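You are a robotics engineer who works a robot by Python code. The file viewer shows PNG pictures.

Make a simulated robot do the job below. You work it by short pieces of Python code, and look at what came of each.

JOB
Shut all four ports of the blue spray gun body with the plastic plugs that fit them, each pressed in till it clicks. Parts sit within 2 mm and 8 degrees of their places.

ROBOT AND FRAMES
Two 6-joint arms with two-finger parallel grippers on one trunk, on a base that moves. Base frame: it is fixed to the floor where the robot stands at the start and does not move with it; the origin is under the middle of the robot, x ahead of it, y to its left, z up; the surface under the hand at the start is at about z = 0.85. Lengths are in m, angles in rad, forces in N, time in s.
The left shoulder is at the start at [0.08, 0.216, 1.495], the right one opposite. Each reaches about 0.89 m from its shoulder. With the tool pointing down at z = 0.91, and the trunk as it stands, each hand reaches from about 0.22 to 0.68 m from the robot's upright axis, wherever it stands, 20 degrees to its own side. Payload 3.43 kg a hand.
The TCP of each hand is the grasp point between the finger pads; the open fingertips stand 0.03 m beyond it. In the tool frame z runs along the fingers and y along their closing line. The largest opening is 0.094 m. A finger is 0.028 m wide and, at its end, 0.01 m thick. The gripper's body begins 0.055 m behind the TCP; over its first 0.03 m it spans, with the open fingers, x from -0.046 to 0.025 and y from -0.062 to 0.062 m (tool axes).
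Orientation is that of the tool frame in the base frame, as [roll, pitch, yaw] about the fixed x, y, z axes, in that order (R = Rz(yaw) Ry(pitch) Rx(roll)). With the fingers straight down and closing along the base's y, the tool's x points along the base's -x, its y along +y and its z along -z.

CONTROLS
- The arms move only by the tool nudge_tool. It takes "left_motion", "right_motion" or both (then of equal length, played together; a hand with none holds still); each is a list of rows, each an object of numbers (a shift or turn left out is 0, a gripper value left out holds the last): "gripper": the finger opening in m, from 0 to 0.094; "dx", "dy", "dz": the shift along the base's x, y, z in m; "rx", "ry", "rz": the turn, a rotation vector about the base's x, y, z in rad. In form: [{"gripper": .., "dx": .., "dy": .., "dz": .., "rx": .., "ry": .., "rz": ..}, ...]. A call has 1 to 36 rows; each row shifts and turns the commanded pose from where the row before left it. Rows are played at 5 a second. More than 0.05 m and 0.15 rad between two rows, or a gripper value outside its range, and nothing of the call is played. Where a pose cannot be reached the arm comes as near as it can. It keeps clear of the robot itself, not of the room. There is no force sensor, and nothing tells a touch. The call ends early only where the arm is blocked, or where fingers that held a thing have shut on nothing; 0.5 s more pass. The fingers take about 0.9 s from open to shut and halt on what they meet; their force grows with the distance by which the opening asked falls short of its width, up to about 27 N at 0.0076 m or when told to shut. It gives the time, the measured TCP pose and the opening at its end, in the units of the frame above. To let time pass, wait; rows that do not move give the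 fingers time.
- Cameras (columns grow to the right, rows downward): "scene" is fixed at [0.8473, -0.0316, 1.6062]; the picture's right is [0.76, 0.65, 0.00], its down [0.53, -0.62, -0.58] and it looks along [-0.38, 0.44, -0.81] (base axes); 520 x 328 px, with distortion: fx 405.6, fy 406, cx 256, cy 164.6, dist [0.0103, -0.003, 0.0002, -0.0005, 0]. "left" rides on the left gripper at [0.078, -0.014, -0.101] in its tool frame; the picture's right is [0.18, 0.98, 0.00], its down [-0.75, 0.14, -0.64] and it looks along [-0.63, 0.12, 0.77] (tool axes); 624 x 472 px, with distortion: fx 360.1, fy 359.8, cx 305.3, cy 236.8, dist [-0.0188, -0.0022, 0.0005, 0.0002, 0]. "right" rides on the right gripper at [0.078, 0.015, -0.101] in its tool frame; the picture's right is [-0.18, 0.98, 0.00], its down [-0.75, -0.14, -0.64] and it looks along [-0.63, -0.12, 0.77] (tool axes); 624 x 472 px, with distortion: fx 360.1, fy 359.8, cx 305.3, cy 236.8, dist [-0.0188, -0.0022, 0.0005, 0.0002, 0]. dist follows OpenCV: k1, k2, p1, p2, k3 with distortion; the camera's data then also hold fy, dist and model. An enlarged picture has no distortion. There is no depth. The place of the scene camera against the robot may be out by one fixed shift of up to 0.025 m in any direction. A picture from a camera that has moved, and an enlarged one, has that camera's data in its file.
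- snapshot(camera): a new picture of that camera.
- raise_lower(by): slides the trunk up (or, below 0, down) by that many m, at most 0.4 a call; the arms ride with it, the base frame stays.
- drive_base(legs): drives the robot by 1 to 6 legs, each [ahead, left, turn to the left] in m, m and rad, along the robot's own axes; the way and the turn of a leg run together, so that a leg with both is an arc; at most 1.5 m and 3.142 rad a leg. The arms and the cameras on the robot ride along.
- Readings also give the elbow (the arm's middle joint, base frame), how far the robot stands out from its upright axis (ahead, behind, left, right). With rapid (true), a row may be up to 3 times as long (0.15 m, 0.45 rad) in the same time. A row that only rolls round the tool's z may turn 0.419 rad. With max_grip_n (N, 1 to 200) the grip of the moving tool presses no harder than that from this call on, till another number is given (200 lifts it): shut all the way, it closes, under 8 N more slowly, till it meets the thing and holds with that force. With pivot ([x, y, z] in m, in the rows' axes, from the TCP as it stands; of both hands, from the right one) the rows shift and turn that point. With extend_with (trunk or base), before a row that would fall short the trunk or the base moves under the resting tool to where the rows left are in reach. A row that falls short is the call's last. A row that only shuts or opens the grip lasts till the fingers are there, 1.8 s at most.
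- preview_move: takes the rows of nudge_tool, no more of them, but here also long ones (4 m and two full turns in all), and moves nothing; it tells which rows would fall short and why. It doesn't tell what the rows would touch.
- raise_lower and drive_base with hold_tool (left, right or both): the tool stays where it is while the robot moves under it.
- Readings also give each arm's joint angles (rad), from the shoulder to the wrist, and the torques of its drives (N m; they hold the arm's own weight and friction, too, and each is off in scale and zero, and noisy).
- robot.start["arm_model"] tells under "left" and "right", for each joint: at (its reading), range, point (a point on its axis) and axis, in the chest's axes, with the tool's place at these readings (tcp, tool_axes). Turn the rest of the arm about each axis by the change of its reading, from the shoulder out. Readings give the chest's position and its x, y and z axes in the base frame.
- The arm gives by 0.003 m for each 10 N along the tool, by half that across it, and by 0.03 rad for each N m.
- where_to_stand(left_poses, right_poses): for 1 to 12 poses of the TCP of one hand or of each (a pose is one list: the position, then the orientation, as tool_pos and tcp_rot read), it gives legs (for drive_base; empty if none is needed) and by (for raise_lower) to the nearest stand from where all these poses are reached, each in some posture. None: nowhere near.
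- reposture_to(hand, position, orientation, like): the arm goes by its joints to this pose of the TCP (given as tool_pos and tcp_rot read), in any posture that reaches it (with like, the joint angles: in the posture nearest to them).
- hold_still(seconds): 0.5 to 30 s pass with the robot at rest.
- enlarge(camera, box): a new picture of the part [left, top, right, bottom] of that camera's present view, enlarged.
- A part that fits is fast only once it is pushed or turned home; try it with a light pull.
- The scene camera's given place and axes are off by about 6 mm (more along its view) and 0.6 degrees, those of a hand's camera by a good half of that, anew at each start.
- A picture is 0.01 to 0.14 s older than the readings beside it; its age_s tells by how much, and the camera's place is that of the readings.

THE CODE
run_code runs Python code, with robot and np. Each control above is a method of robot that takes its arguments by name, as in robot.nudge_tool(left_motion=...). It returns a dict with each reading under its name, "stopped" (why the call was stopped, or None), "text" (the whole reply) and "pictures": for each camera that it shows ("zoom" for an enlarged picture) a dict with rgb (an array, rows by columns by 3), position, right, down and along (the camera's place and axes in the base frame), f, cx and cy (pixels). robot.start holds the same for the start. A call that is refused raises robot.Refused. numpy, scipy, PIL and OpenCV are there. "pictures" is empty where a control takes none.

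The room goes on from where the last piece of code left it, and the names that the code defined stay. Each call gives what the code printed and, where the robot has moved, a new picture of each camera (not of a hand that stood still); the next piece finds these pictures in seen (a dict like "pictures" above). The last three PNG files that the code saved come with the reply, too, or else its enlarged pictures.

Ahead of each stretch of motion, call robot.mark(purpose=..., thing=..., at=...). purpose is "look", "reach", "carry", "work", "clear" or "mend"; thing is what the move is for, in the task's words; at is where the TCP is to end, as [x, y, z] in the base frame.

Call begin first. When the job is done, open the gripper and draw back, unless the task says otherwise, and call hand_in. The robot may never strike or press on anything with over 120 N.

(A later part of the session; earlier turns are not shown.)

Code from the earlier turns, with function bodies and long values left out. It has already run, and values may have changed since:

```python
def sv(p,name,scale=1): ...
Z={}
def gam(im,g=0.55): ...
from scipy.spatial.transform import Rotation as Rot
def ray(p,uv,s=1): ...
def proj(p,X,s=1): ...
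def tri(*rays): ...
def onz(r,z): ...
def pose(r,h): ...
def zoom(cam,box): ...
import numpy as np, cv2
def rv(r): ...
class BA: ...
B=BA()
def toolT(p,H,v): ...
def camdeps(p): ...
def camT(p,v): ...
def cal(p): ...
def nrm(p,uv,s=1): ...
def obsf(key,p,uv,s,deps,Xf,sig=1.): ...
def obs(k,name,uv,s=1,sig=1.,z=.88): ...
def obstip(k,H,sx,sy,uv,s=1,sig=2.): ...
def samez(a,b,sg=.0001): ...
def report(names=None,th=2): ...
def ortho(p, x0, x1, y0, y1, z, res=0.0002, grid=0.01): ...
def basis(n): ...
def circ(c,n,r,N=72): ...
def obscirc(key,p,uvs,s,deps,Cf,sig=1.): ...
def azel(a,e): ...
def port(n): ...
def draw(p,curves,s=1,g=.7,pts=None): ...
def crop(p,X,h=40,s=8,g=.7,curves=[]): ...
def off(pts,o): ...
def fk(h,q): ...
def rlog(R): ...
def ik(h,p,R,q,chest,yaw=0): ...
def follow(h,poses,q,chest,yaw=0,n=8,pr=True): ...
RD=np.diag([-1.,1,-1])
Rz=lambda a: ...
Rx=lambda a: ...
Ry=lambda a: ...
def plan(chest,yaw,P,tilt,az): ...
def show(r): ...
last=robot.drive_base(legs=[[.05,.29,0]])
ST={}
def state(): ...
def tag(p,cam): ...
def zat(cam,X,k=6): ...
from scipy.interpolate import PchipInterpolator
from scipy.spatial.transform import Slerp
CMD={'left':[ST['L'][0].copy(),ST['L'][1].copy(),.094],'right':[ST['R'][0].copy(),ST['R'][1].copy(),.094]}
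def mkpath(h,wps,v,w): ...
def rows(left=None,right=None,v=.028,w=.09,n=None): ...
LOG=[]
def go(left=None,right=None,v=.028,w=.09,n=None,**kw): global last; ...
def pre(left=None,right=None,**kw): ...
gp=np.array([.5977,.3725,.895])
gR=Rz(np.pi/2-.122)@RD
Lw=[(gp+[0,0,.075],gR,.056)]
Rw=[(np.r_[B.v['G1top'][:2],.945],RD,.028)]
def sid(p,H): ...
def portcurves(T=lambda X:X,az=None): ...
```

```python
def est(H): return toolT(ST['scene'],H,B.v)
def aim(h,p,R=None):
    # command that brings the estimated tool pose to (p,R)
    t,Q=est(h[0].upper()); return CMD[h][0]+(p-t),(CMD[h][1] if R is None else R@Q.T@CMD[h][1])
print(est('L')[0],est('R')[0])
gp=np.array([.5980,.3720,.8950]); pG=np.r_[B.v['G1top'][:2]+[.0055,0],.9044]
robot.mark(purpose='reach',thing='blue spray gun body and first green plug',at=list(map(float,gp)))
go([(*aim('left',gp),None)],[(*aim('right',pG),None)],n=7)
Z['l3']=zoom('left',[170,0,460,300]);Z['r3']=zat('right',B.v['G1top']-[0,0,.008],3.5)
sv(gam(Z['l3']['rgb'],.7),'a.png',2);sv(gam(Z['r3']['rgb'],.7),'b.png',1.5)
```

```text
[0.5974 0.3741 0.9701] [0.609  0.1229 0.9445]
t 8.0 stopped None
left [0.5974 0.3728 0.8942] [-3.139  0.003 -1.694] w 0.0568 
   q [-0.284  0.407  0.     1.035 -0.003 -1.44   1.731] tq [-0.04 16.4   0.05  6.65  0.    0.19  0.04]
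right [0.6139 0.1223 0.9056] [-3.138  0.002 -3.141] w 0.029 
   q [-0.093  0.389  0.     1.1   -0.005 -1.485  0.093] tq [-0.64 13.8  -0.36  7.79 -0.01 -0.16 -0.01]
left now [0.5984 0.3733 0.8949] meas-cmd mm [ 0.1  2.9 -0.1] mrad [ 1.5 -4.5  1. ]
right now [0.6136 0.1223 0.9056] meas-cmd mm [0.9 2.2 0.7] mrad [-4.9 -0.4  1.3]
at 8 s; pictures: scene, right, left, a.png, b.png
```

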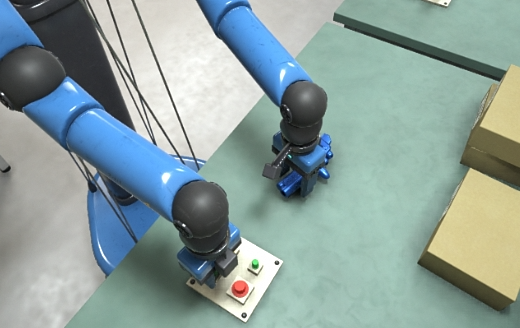

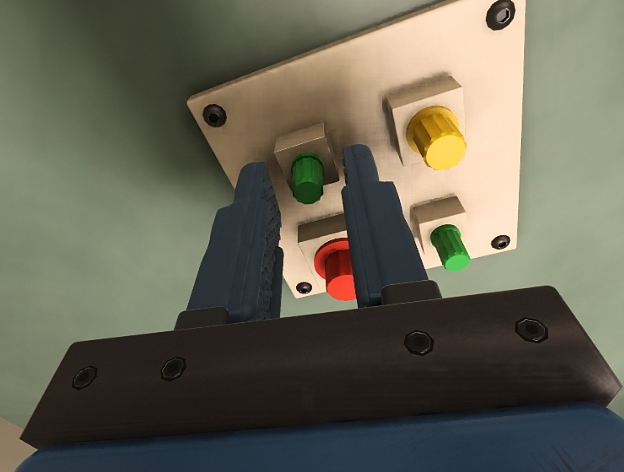

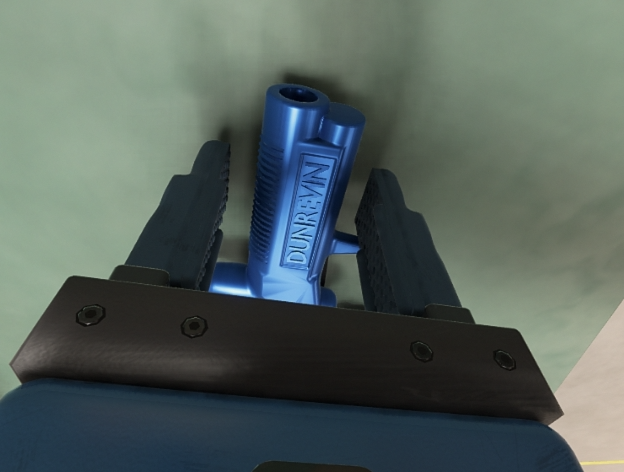

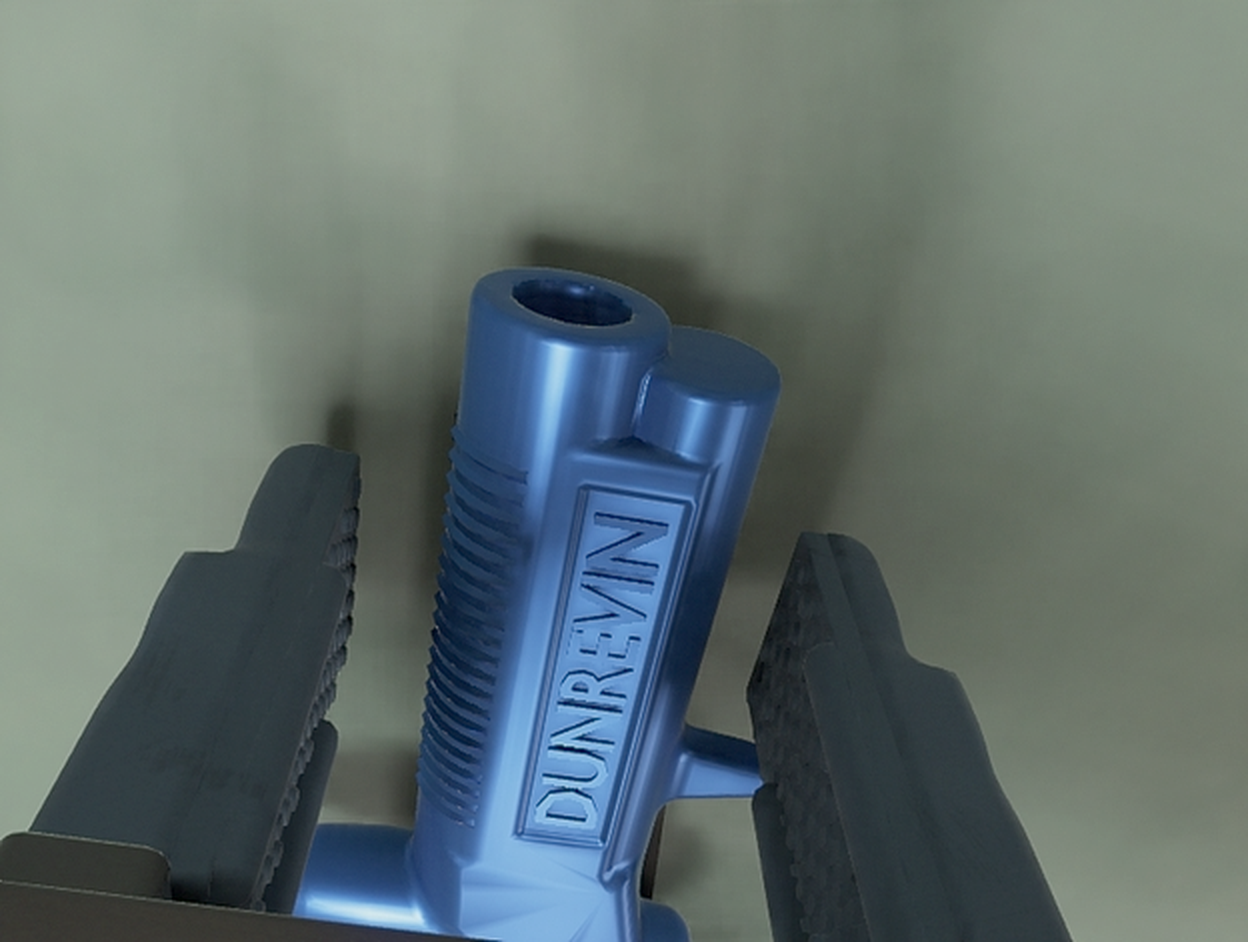

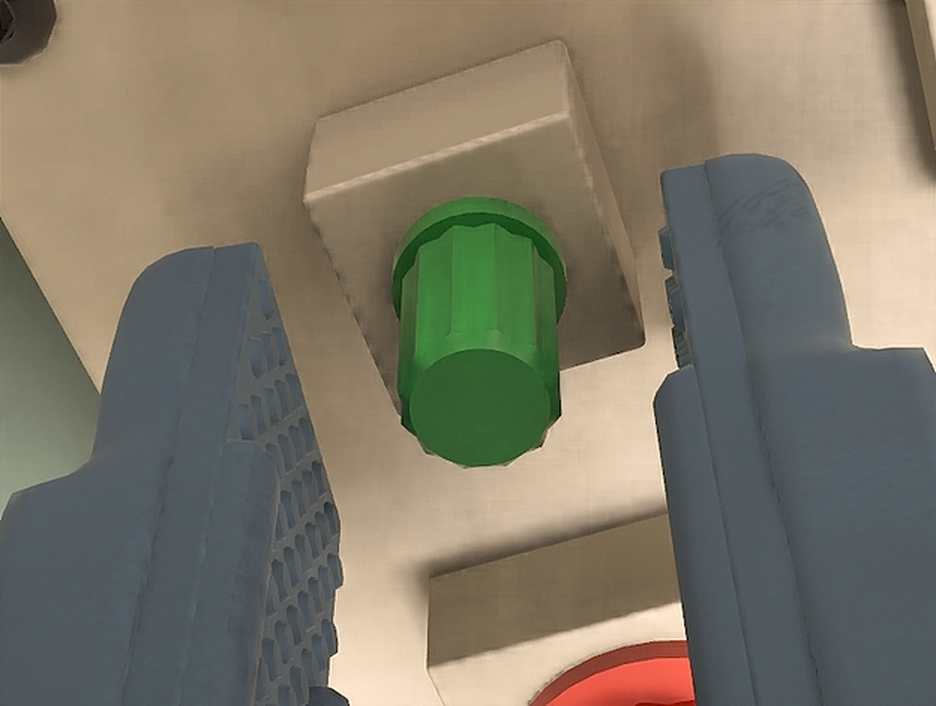

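```python
for n,b in dict(lab1=(603,846),lab2=(511,836),lab3=(696,502),lab4=(581,484),Dc=(586,825),Nc=(668,523)).items(): obs('l3',n,b,2,1.2)
obscirc(('l3','inlet'),Z['l3'],[(512,292),(522,281),(555,278),(595,286),(622,299),(632,313),(618,324),(585,326),(548,319),(522,306)],2,['inlet'],port('inlet'),.8)
obs('r3','G1top',(481,407),1.5,1);obs('r3','gb1',(304,199),1.5,1.5)
Z['r3f']=ST['right']
for n,b in dict(sc1=(503,15),sc2=(501.5,244),sc3=(304,290),sc4=(214,117),Ytop=(445.5,152),G2top=(456.5,262)).items(): obs('r3f',n,b,1,.8)
B.solve();report(['G1top','inlet'])
def intool(H,X): t,Q=est(H); return (np.array(X)-t)@Q
print(est('L')[0],est('R')[0]); print(intool('R',B.v['G1top']),intool('L',[[.5812,.3905,.8744],[.5983,.375,.8744]]))
```

```text
G1top [0.6083 0.1218 0.8907] sd mm [0.3 0.3 0.8]
inlet [ 0.5999  0.3319  0.8748 -1.6873  0.0218  0.0066] sd mm [0.3 0.4 0.9 9.8 9.3 0.1]
[0.5983 0.3731 0.8948] [0.6139 0.1217 0.9055]
[0.0056 0.0002 0.0147] [[-0.0152  0.0192  0.0204]
 [-0.0019  0.0003  0.0204]]
at 8 s; pictures: none, as the robot has not moved
```

```python
go([(None,None,0.)],[(None,None,0.)],n=1)
Z['l4']=zoom('left',[170,0,460,300]);Z['r4']=zat('right',B.v['G1top']-[0,0,.008],3.5)
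sv(gam(Z['l4']['rgb'],.7),'a.png',2);sv(gam(Z['r4']['rgb'],.7),'b.png',1.5)
```

```text
t 9.0 stopped None
left [0.5974 0.3723 0.8941] [ 3.141  0.005 -1.688] w 0.0355 
   q [-0.286  0.41   0.     1.03  -0.005 -1.442  1.737] tq [ 0.92 17.07  0.2   7.53 -0.17  0.43 -0.15]
right [0.613  0.1199 0.9056] [-3.138  0.002 -3.141] w 0.0105 
   q [-0.093  0.386  0.     1.103 -0.005 -1.487  0.093] tq [-0.53 14.35 -0.3   7.13 -0.01 -0.06 -0.04]
left now [0.5987 0.3716 0.8949] meas-cmd mm [ 0.4  1.2 -0.1] mrad [ 2.7 -3.   4. ]
right now [0.6114 0.1225 0.9048] meas-cmd mm [-1.3  2.3 -0.1] mrad [-5.5 -0.4  1.5]
at 9 s; pictures: scene, right, left, a.png, b.png
```

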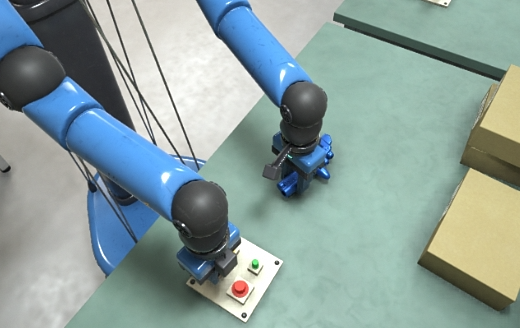

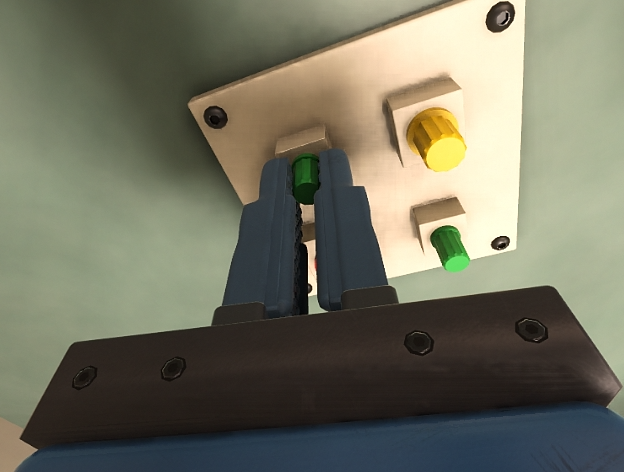

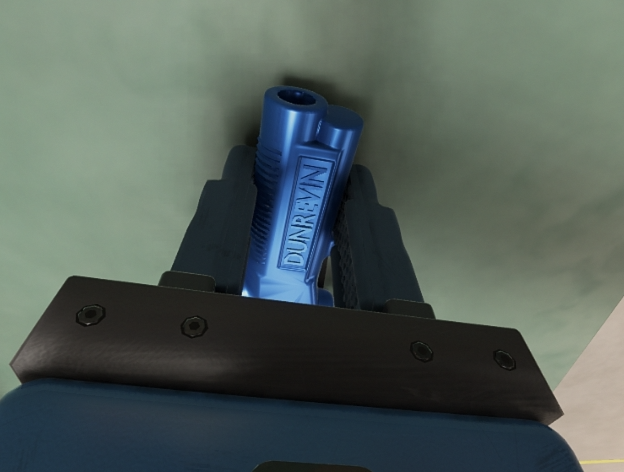

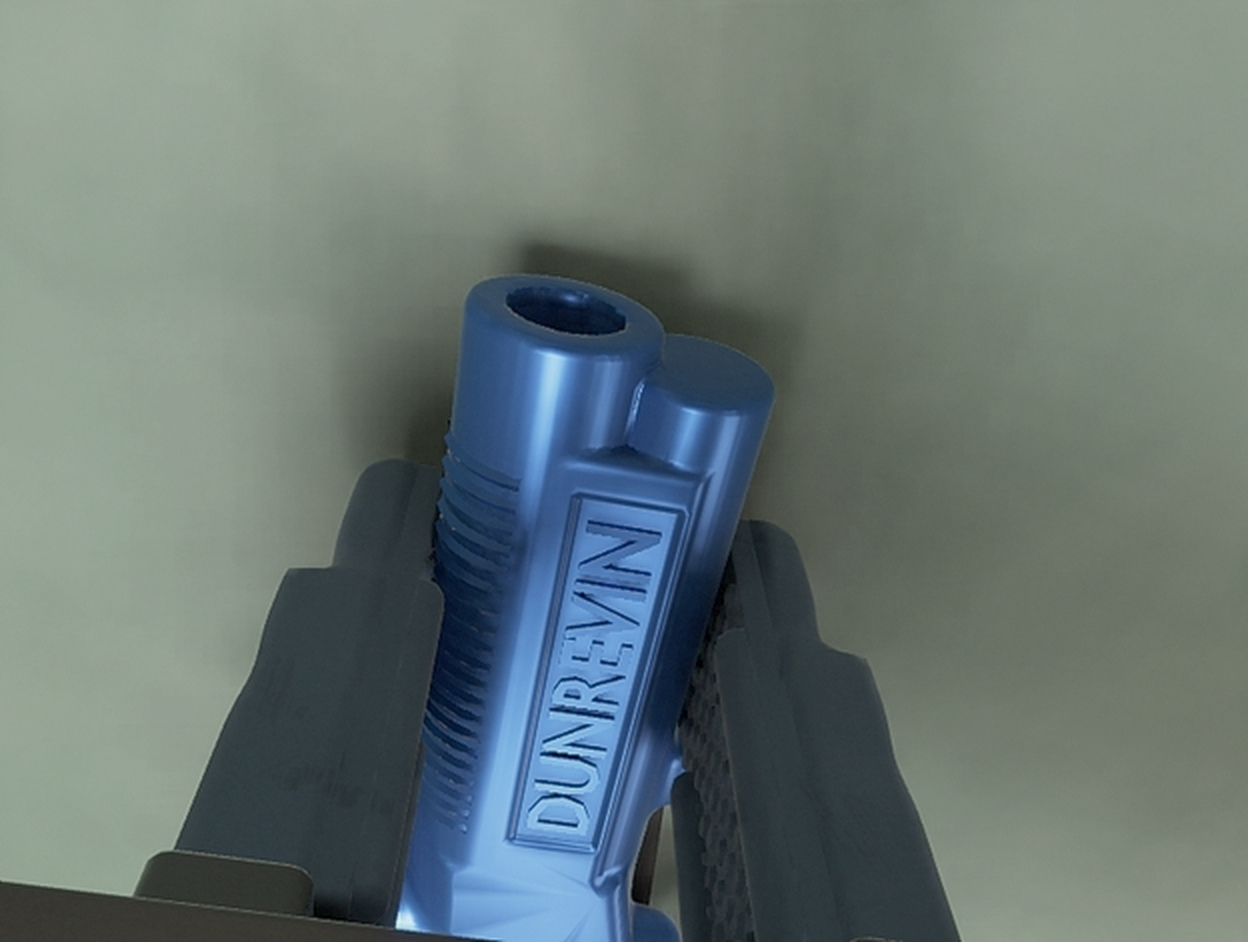

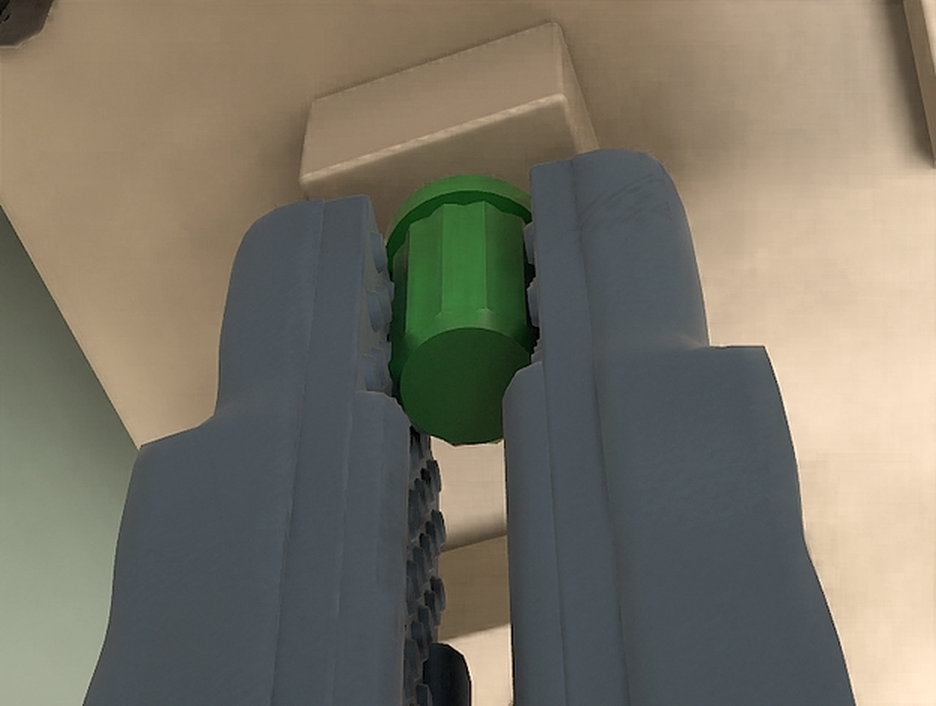

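```python
HOME_L=[x.copy() if hasattr(x,'copy') else x for x in CMD['left']]; PICK1=CMD['right'][0].copy()
robot.mark(purpose='carry',thing='blue spray gun body and first green plug',at=[.53,.35,1.0])
go([(CMD['left'][0]+[0,0,.015],None,None)],[(CMD['right'][0]+[0,0,.03],None,None)],n=5)
Z['l5']=zoom('left',[170,0,460,300]);Z['r5']=zoom('right',[254,125,358,204]);Z['s5']=zat('scene',[.6,.43,.89],4.5);Z['s5p']=zat('scene',B.v['G1top']+[0,0,.015],6)
sv(gam(Z['l5']['rgb'],.7),'a.png',2);sv(gam(Z['r5']['rgb'],.7),'b.png',1.5);sv(np.vstack([gam(Z['s5']['rgb'],.7),gam(Z['s5p']['rgb'],.7)]),'c.png',2)
```

```text
t 11.0 stopped None
left [0.5973 0.3717 0.9106] [ 3.142 -0.002 -1.695] w 0.0355 
   q [-0.286  0.389  0.     1.112  0.002 -1.499  1.731] tq [ 0.33 17.22  0.11  8.19 -0.14  0.02 -0.02]
right [0.6135 0.1197 0.9346] [-3.138  0.002 -3.141] w 0.0105 
   q [-0.089  0.37   0.     1.222 -0.005 -1.588  0.087] tq [-0.55 13.75 -0.28  7.96 -0.02 -0.1  -0.01]
left now [0.5958 0.3718 0.9103] meas-cmd mm [-2.4  1.4  0.3] mrad [-3.7 -2.3  0.2]
right now [0.6118 0.1198 0.9353] meas-cmd mm [-0.8 -0.3  0.4] mrad [-5.7 -2.2  1.3]
at 11 s; pictures: scene, right, left, a.png, b.png, c.png
```

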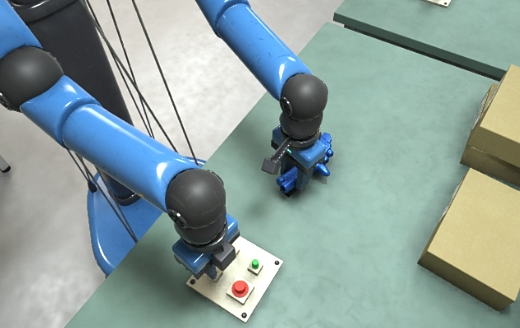

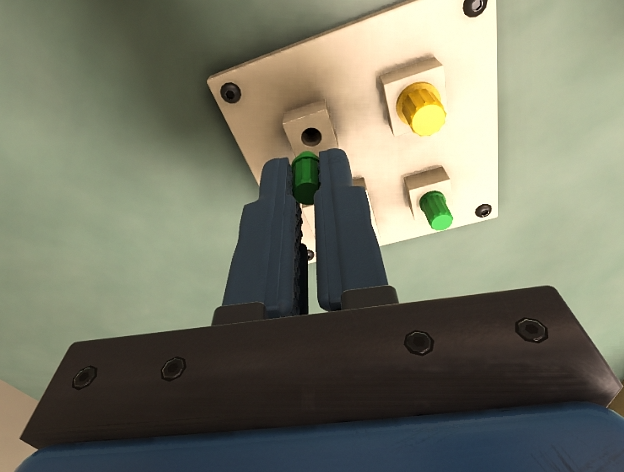

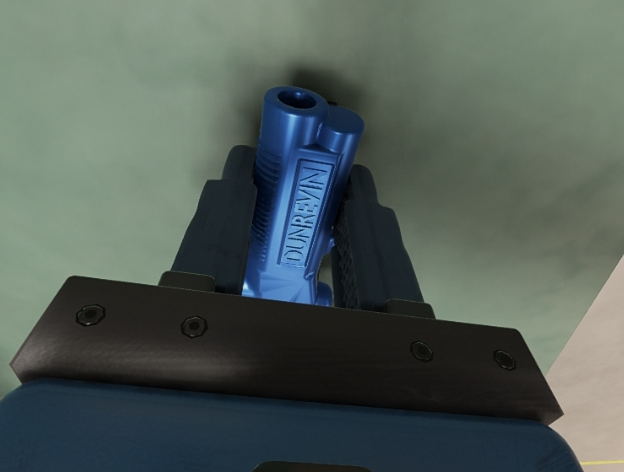

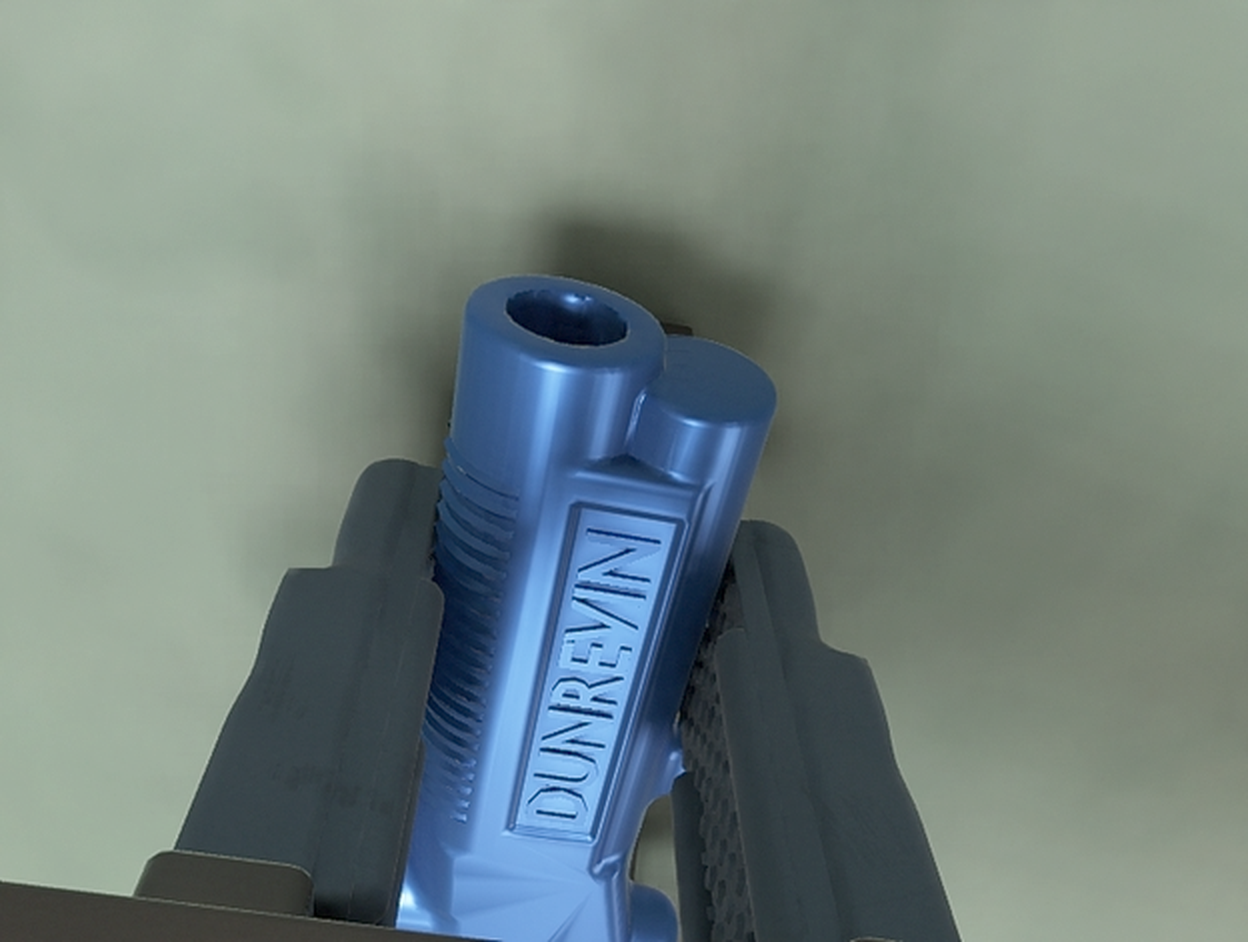

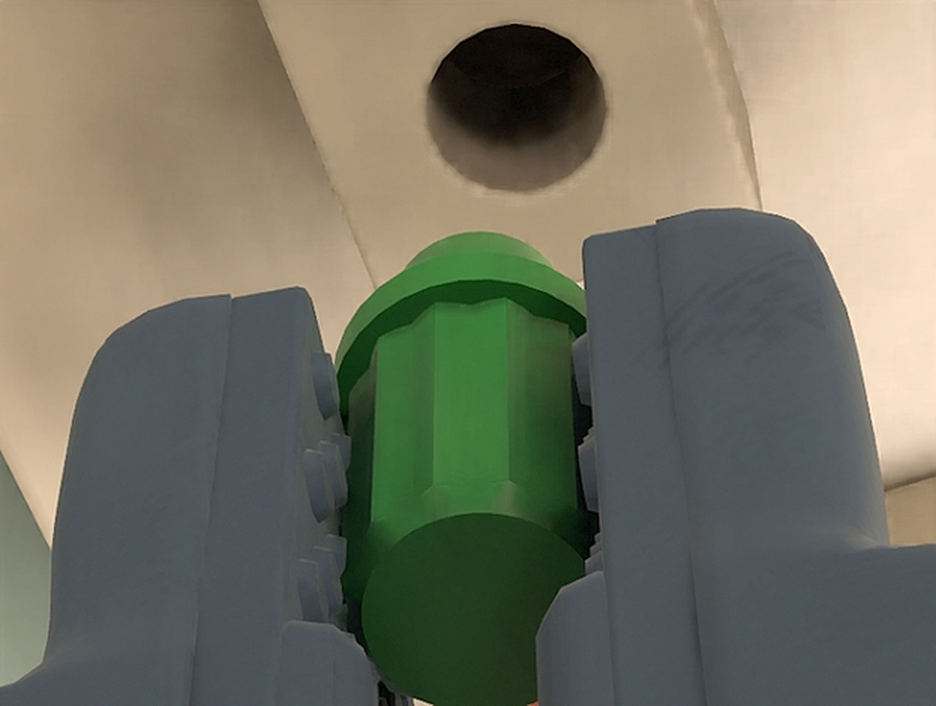

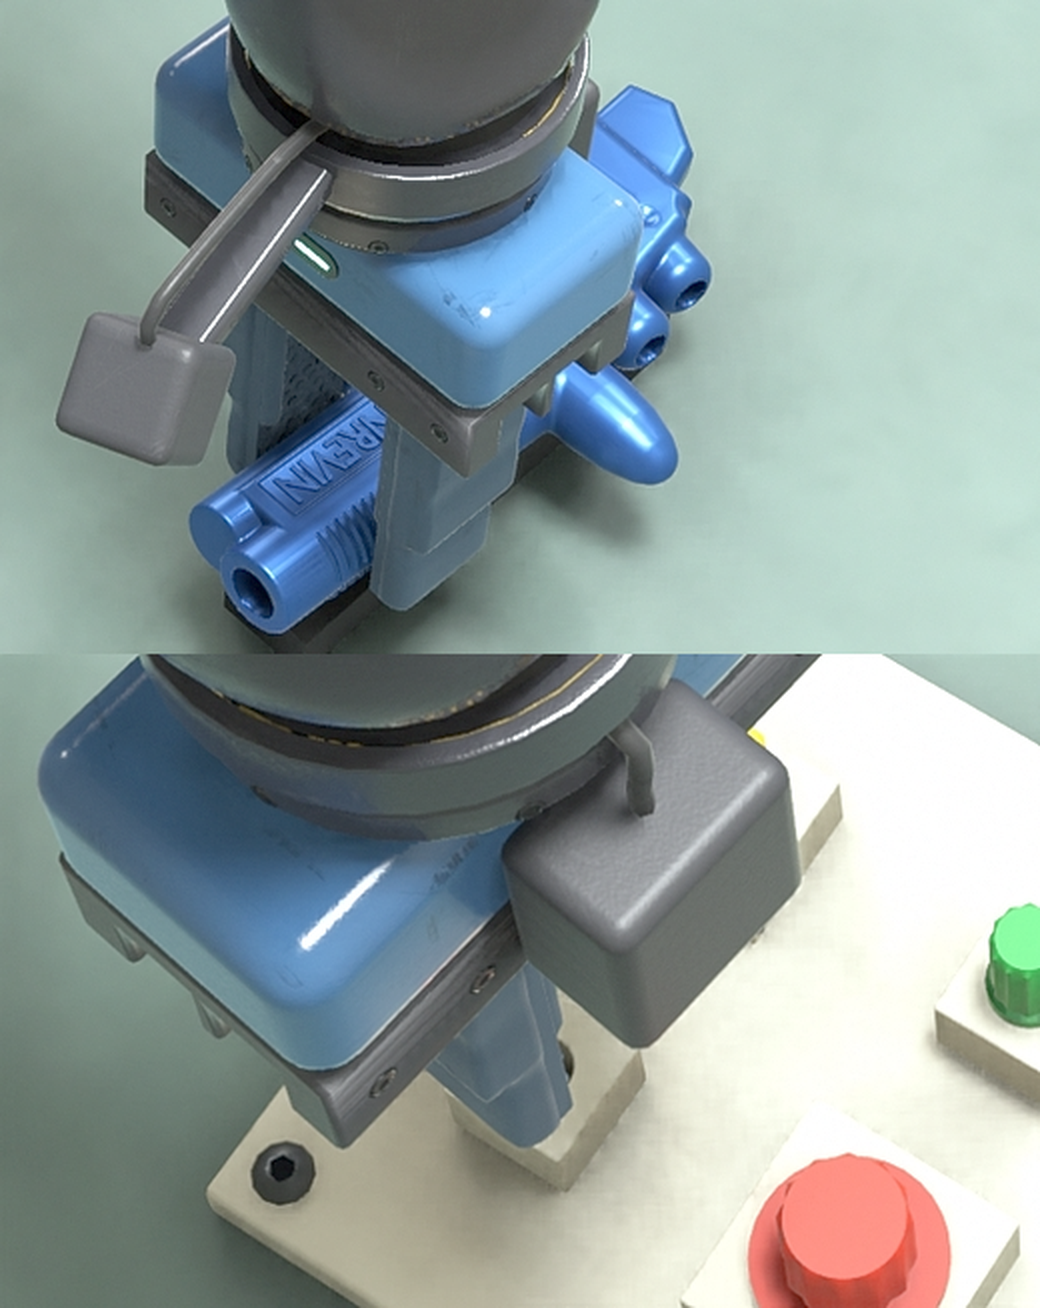

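```python
def sid(p,H): return B.var(H+':%.4f,%.4f,%.4f'%tuple(p[H][0]),np.zeros(6),np.r_[[.0009]*3,[.0012]*3])
for n in B.v:
    if ':' in n: B.sg[n]=np.r_[[.0009]*3,[.0012]*3]
G0=toolT(Z['l3'],'L',B.v); GC=np.array([0,0,.0204])
def gunT(p,g,v):
    # start-world gun coordinates -> present world; g = slip of the gun in the left tool frame
    t,Q=toolT(p,'L',v); e=v[g]; D=rv(e[3:]); R=Q@D@G0[1].T
    return R,t+Q@(GC+e[:3]-D@GC)-R@G0[0]
def gvar(g): return B.var(g,np.zeros(6),np.r_[[.003]*3,[.1]*3])
def gobs(k,g,n,uv,s=1,sig=1.):
    p=Z[k]; gvar(g)
    def Xf(v): R,t=gunT(p,g,v); return R@v[n][:3]+t
    obsf((k,n),p,uv,s,[n,g,sid(p,'L')],Xf,sig)
def gcirc(k,g,n,uvs,s=1,sig=1.):
    p=Z[k]; gvar(g)
    def Cf(v): R,t=gunT(p,g,v); c,ax,r=port(n)(v); return R@c+t,R@ax,r
    obscirc((k,n),p,uvs,s,[n,g,sid(p,'L')],Cf,sig)
for n,b in dict(lab1=(595,852),lab2=(503,841),lab3=(689,510),lab4=(574,492),Dc=(578,831),Nc=(661,531)).items(): gobs('l4','g4',n,b,2,1.2)
gcirc('l4','g4','inlet',[(506,301),(516,290),(549,287),(589,295),(616,308),(626,322),(612,333),(579,335),(542,328),(516,315)],2,.8)
for n,b in dict(lab1=(592,842),lab2=(503,832),lab3=(689,519),lab4=(573,502),Dc=(576,823),Nc=(659,540)).items(): gobs('l5','g5',n,b,2,1.2)
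gcirc('l5','g5','inlet',[(506,308),(517,294),(550,289),(590,297),(618,313),(627,329),(613,343),(580,347),(542,339),(515,324)],2,.8)
for n,b in dict(inlet=(254,595),backA=(691,293),backB=(651,352),fin=(633,88),dimple=(652,215)).items(): gobs('s5','g5',n,b,2,1)
B.solve();report(['g4','g5','scene','left','right'])
R,t=gunT(Z['l5'],'g5',B.v); print(R@[.6,.48,.8635]+t)
Z['l5b']=zoom('left',[170,0,460,300]); print(cv2.phaseCorrelate(Z['l5']['rgb'][380:470,200:320,2].astype(float),Z['l5b']['rgb'][380:470,200:320,2].astype(float)))
```

```text
g4 [-0.0011 -0.0009 -0.0001  0.0152 -0.0058  0.0075] sd mm [ 0.5  0.4  0.7 21.2  7.7  4.8]
g5 [-0.0009 -0.001   0.0005  0.0168  0.0601  0.0116] sd mm [ 0.4  0.4  0.7 14.3  5.1  2.9]
scene [ 0.0002  0.0094  0.0236 -0.0011 -0.0081  0.0048] sd mm [1.7 1.8 1.5 2.2 2.1 1.5]
left [ 0.0029 -0.0002 -0.0029  0.003   0.0029 -0.0011] sd mm [0.5 0.6 0.7 2.8 3.  1.9]
right [-0.002  -0.0026  0.0025 -0.0061  0.0021  0.0034] sd mm [0.3 0.5 0.6 2.1 1.5 1.3]
[0.6008 0.4785 0.8709]
((-0.011540511350943916, 0.006490464260451745), 1.0004308476755268)
at 11 s; pictures: 083_zoom.png
```

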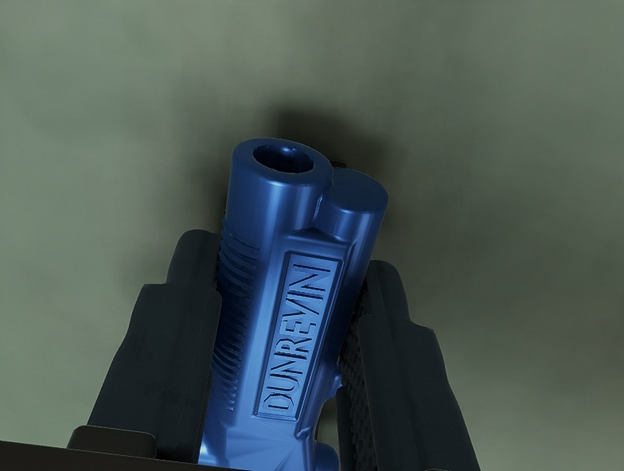

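```python
CH=np.array([.0495,.2895,1.495])
AZ=dict(backA=-.32,backB=-.31,nose=np.pi-.335,inlet=-np.pi/2-.122)
def gun_in_tool(g):
    e=B.v[g]; D=rv(e[3:]); R=D@G0[1].T; return R,GC+e[:3]-D@GC-R@G0[0]
def leftR(n,tilt,lean):
    return Rx(-(np.pi/2-tilt))@Rz((-np.pi/2-lean-AZ[n]+np.pi)%(2*np.pi)-np.pi)@gR
def portframe(n,R,t):
    c=R@B.v[n][:3]+t; z=-R@azel(AZ[n],0); y=R@[0,0,1.]; return c,np.c_[np.cross(y,z),y,z]
def portpred(n,P,Q,g):
    R,t=gun_in_tool(g); return portframe(n,Q@R,P+Q@t)
def box(lo,hi,st=.012): return np.array(np.meshgrid(*[np.linspace(a,b,max(2,int((b-a)/st)+1)) for a,b in zip(lo,hi)])).reshape(3,-1).T
def handpts(w,sy): return np.vstack([box([-.014,-w/2-.012,-.055],[.014,w/2+.012,.03]),box([-.027,-.052,-.11],[.027,.052,-.055]),box([-.046,-.018,-.1],[-.025,.018,-.06]),box([-.045,-.045,-.25],[.045,.045,-.11]),box([.062,sy*.014-.017,-.135],[.108,sy*.014+.017,-.088])])
GUNP=np.vstack([box([.577,.33,.863],[.62,.50,.886]),box([.53,.468,.854],[.575,.507,.894]),box([.573,.49,.868],[.6,.515,.88]),box([.62,.415,.866],[.65,.435,.883]),box([.562,.39,.87],[.58,.4,.879])])
from scipy.spatial import cKDTree
def check(left=None,right=None,g='g5',**kw):
    out,_=rows(left,right,**kw); n=len(list(out.values())[0]); S={h:[CMD[h][0].copy(),CMD[h][1].copy()] for h in CMD}; q={h:last[h+'_joint angles'] for h in CMD}; R,t=gun_in_tool(g); res=[]
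    for i in range(n):
        mg=[]
        for h in S:
            if h+'_motion' in out:
                d=out[h+'_motion'][i]; S[h]=[S[h][0]+[d['dx'],d['dy'],d['dz']],rv([d['rx'],d['ry'],d['rz']])@S[h][1]]
            q[h],e,m=ik(h,*S[h],q[h],CH); mg.append(m)
        Lp=handpts(.036,-1)@S['left'][1].T+S['left'][0]; Gp=(GUNP@R.T+t)@S['left'][1].T+S['left'][0]; Rp=handpts(.03,1)@S['right'][1].T+S['right'][0]; T=cKDTree(Rp)
        res.append([Gp[:,2].min(),Lp[:,2].min(),Rp[:,2].min(),T.query(Lp)[0].min(),T.query(Gp)[0].min(),*mg])
    print('gun z, L z, R z, hand-hand, hand-gun, margins');print(np.round(res,3));print({h:np.round(x,2) for h,x in q.items()}); print(robot.preview_move(**out)['text'])
PL=np.array([.51,.33,1.0]); QL=leftR('backB',.55,.3); c,Rp=portpred('backB',PL,QL,'g5'); print(c,Rp)
seat=np.array([.0054,0,.0341])
Lw=[(PL,QL,None)]; Rw=[(CMD['right'][0]+[-.015,.025,.07],rv(.3*rlog(Rp@RD.T))@RD,None),(c-Rp@(seat+[0,0,.05]),Rp,None)]
check(Lw,Rw)
```

```text
[0.5872 0.294  1.0108] [[-0.9498  0.0629  0.3065]
 [ 0.2104  0.8535  0.4767]
 [-0.2316  0.5172 -0.8239]]
gun z, L z, R z, hand-hand, hand-gun, margins
[[0.859 0.88  0.906 0.088 0.179 0.511 0.416]
 [0.858 0.881 0.91  0.088 0.178 0.514 0.404]
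 [0.856 0.883 0.916 0.087 0.174 0.52  0.387]
 [0.854 0.885 0.924 0.087 0.169 0.531 0.366]
 [0.852 0.888 0.934 0.088 0.162 0.546 0.342]
 [0.85  0.891 0.944 0.092 0.154 0.564 0.319]
 [0.848 0.895 0.955 0.099 0.146 0.585 0.297]
 [0.848 0.899 0.965 0.108 0.137 0.606 0.278]
 [0.848 0.904 0.975 0.12  0.129 0.623 0.268]
 [0.85  0.909 0.984 0.131 0.121 0.635 0.264]
 [0.854 0.915 0.993 0.121 0.114 0.637 0.266]
 [0.859 0.921 1.002 0.11  0.109 0.63  0.272]
 [0.866 0.927 1.01  0.101 0.105 0.612 0.285]
 [0.874 0.933 1.017 0.092 0.087 0.587 0.301]
 [0.882 0.939 1.023 0.083 0.07  0.557 0.322]
 [0.891 0.945 1.028 0.075 0.056 0.525 0.345]
 [0.899 0.949 1.032 0.07  0.044 0.493 0.368]
 [0.906 0.953 1.036 0.066 0.036 0.465 0.39 ]
 [0.912 0.955 1.038 0.064 0.03  0.443 0.407]
 [0.916 0.957 1.039 0.062 0.027 0.429 0.419]
 [0.917 0.958 1.039 0.062 0.026 0.424 0.424]]
{'left': array([-0.  ,  0.07,  0.  ,  1.53,  1.02, -1.58, -0.09]), 'right': array([-0.21,  0.13,  0.  ,  1.91,  0.41, -1.58,  0.47])}
every row is in reach
at 11 s; pictures: scene
```

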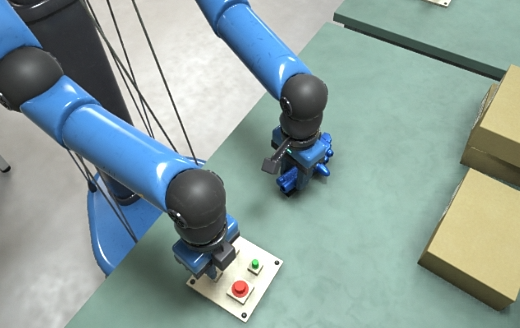

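```python
def mid(R0,R1,s): return rv(s*rlog(R1@R0.T))@R0
Lw=[(CMD['left'][0]+[-.008,-.004,.05],mid(gR,QL,.12),None),(PL,QL,None)]
out,_=rows(Lw,Rw); S=[CMD['left'][0].copy(),CMD['left'][1].copy()]; R,t=gun_in_tool('g5'); zs=[]
for d in out['left_motion']:
    S=[S[0]+[d['dx'],d['dy'],d['dz']],rv([d['rx'],d['ry'],d['rz']])@S[1]]; zs.append(((GUNP@R.T+t)@S[1].T+S[0])[:,2].min())
print(np.round(zs,3)); assert min(zs)>.858
robot.mark(purpose='carry',thing='first green plug to the lower back port',at=list(map(float,Rw[-1][0])))
go(Lw,Rw)
Z['l6']=zoom('left',[170,0,460,300]);Z['r6']=zoom('right',[240,50,380,205]);Z['s6']=zat('scene',c-Rp[:,2]*.025,5);Z['s6g']=zat('scene',PL+[.04,0,-.02],3.5)
sv(gam(Z['l6']['rgb'],.7),'a.png',2);sv(gam(Z['r6']['rgb'],.7),'b.png',2);sv(np.vstack([gam(Z['s6']['rgb'],.7),gam(Z['s6g']['rgb'],.7)]),'c.png',2.5)
```

```text
[0.862 0.869 0.879 0.89  0.891 0.889 0.888 0.886 0.885 0.885 0.886 0.888 0.891 0.894 0.898 0.903 0.907 0.911 0.914 0.916 0.917]
t 15.7 stopped None
left [0.5089 0.3318 1.0001] [-2.125  0.094  3.088] w 0.0355 
   q [-0.009  0.065  0.     1.534  1.021 -1.576 -0.082] tq [ 0.34 11.49  0.13  8.3   1.65  0.32 -0.11]
right [0.5668 0.2537 1.0812] [2.585 0.233 2.92 ] w 0.0105 
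   q [-0.206  0.124  0.     1.92   0.41  -1.592  0.468] tq [-0.9  10.05 -0.26  8.11  0.28  0.44  0.04]
left now [0.508  0.3294 0.9999] meas-cmd mm [-2.  -0.6 -0.1] mrad [-1.9  4.3  3.1]
right now [0.5664 0.255  1.0821] meas-cmd mm [-0.2  2.2  0.8] mrad [-1.4  3.4 -4.9]
at 16 s; pictures: scene, right, left, a.png, b.png, c.png
```

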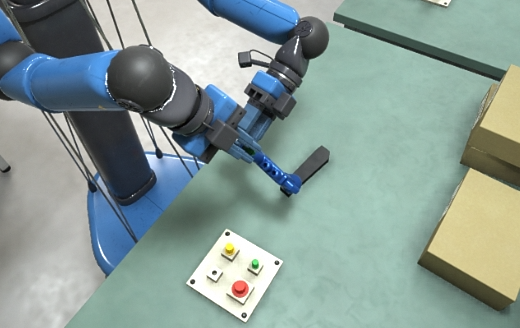

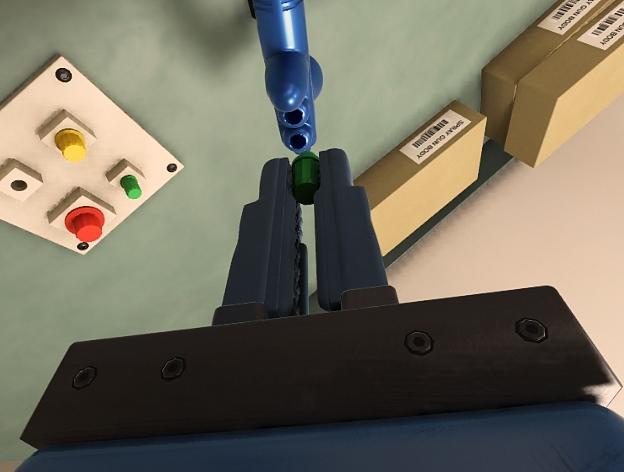

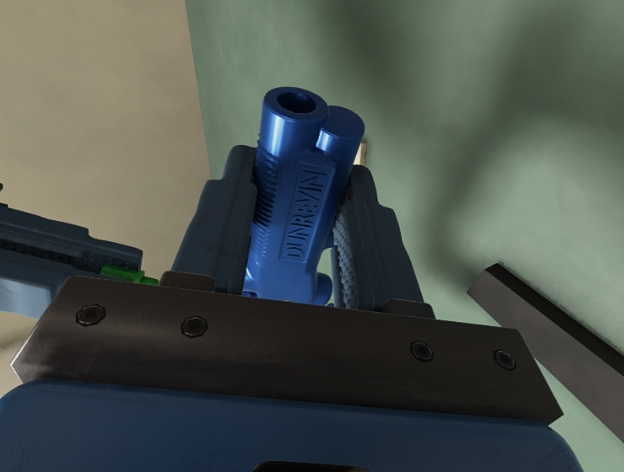

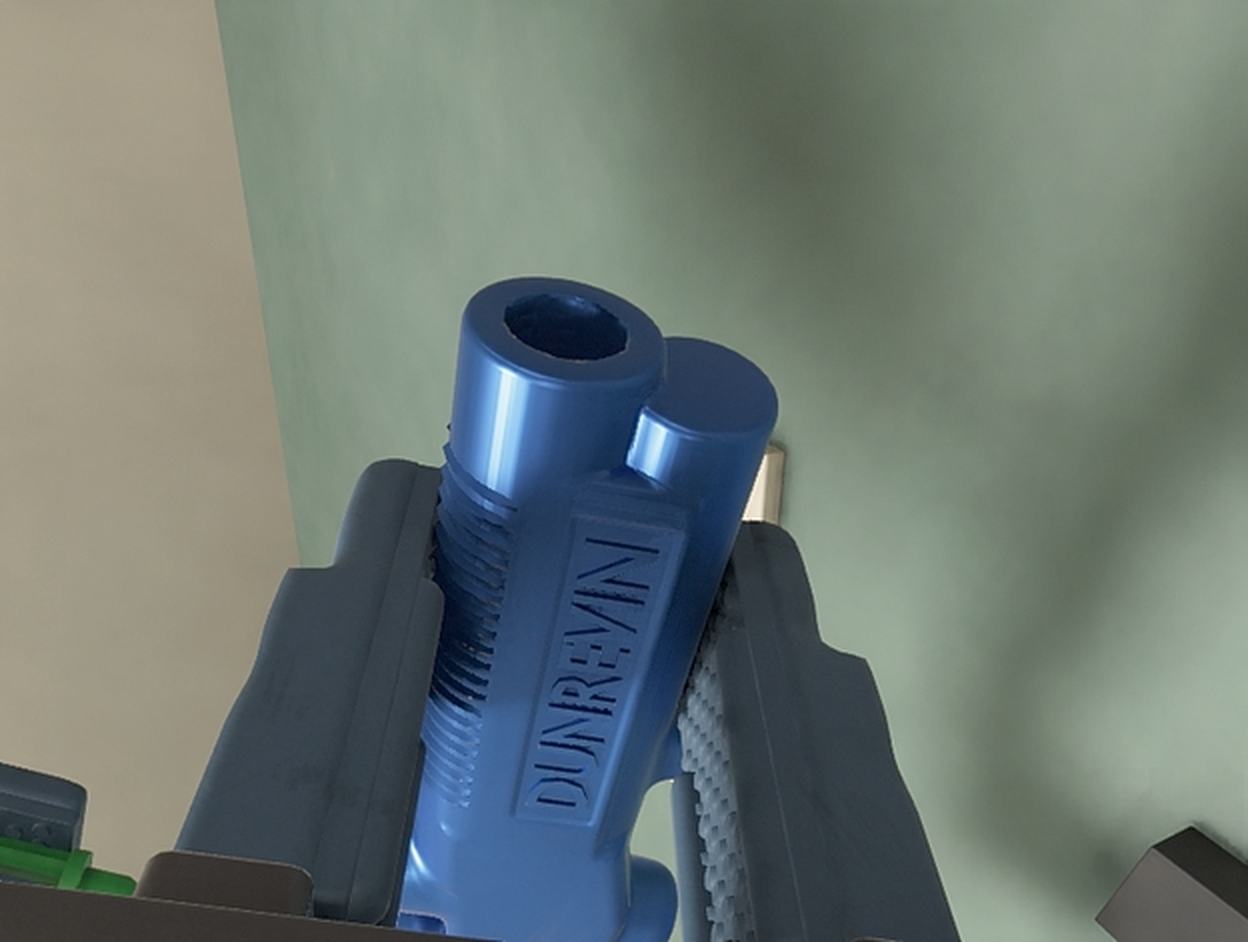

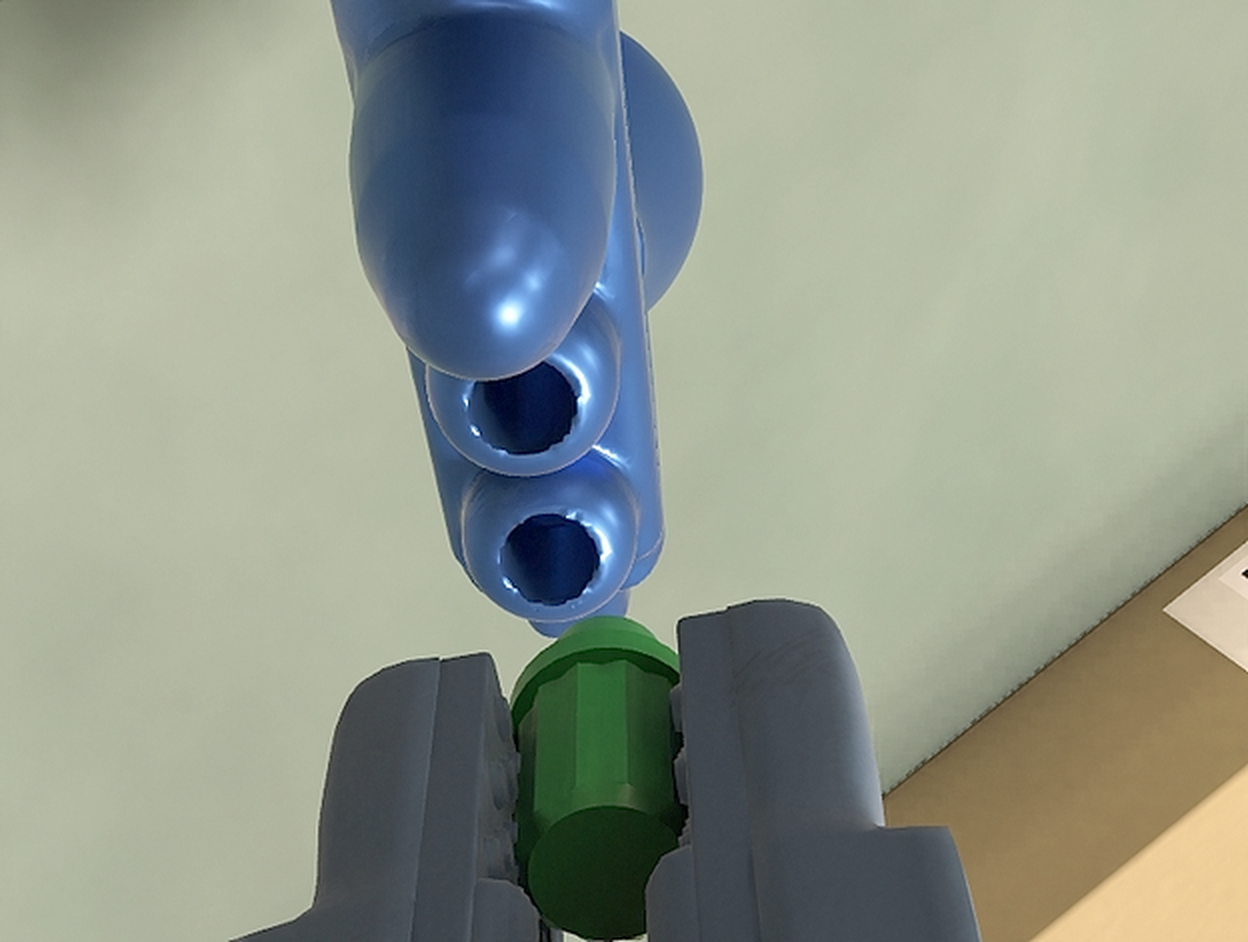

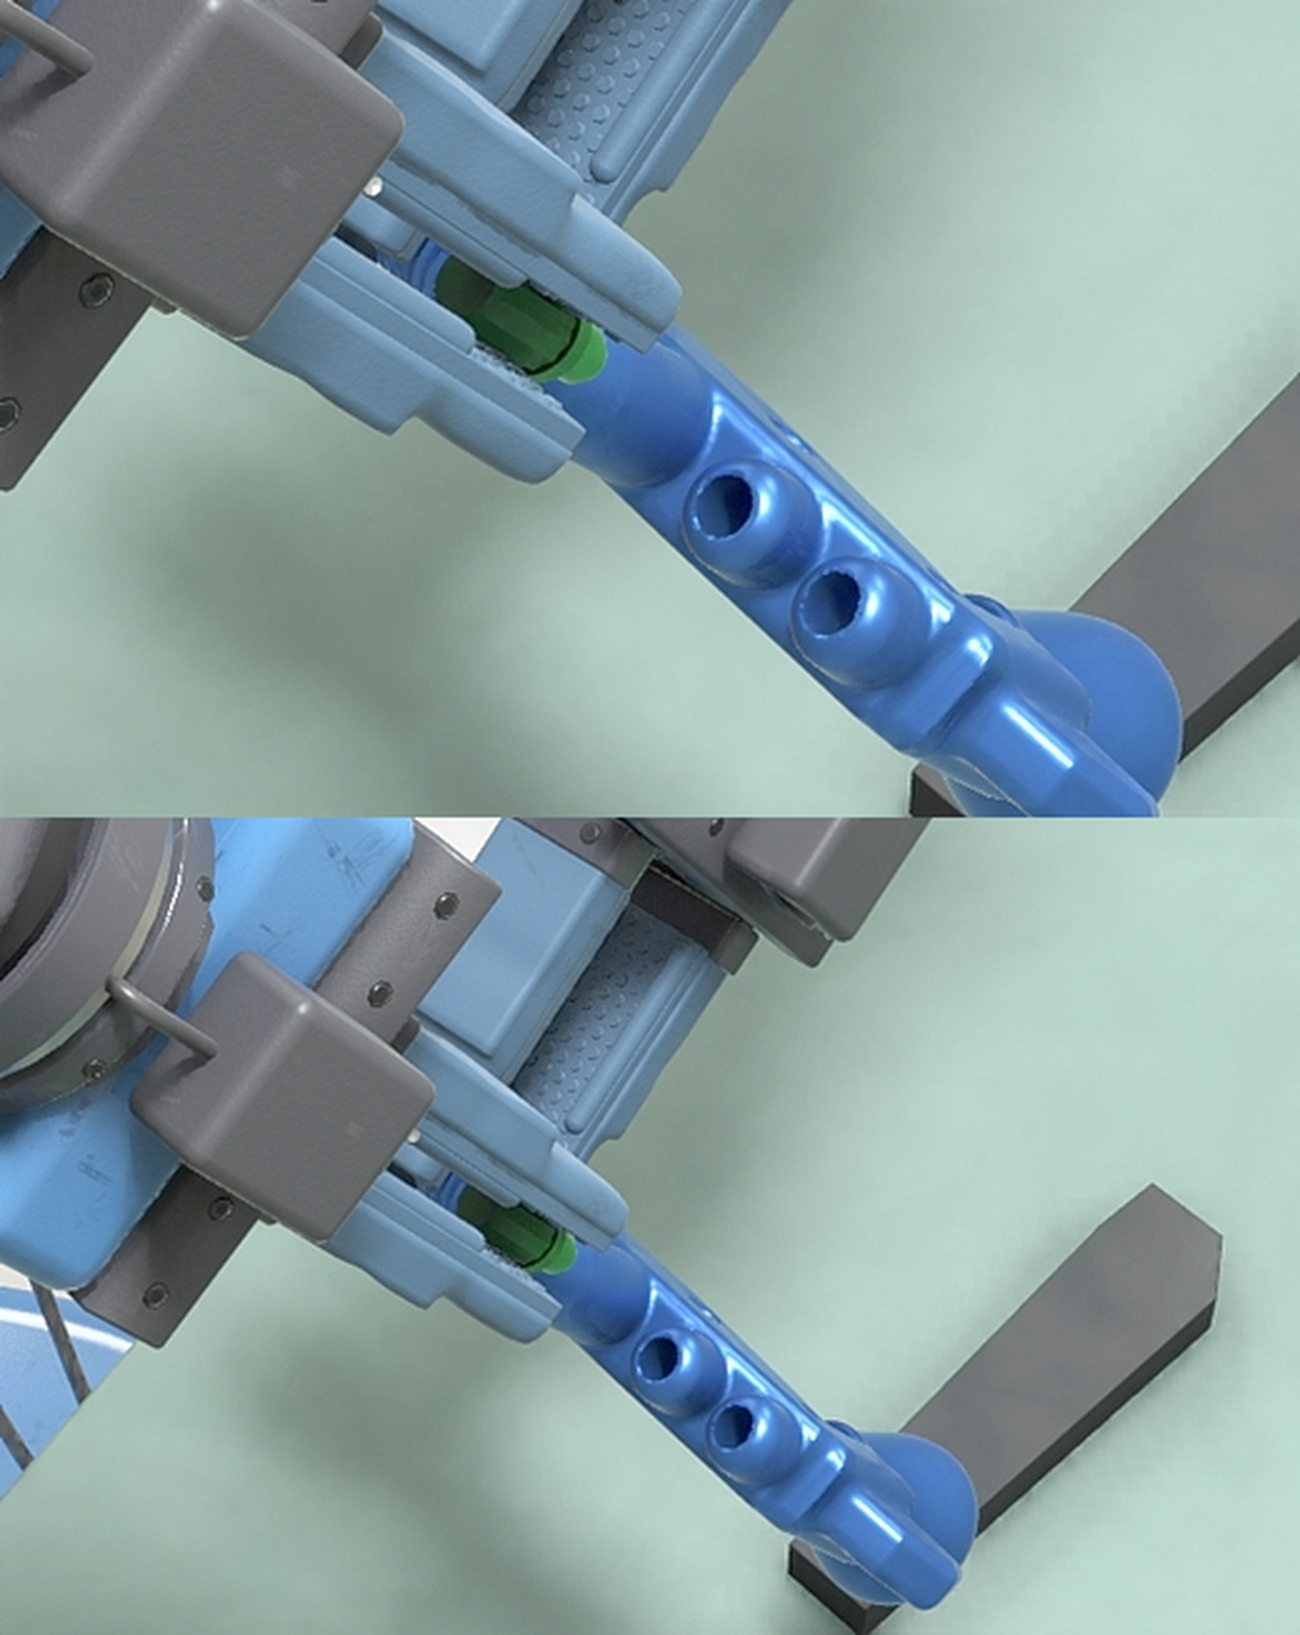

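```python
Z['l6p']=zoom('left',[70,230,174,309]);Z['r6p']=zoom('right',[254,125,358,204]);Z['r6h']=zoom('right',[245,85,349,164]);Z['s6p']=zat('scene',c-Rp[:,2]*.018,6)
sv(gam(Z['l6p']['rgb'],.6)[100:400],'a.png',2.5);sv(np.vstack([gam(Z['r6h']['rgb'],.7),gam(Z['r6p']['rgb'],.7)]),'b.png',1.5);sv(gam(Z['s6p']['rgb'],.6),'c.png',3)
```

```text
at 16 s; pictures: a.png, b.png, c.png
```

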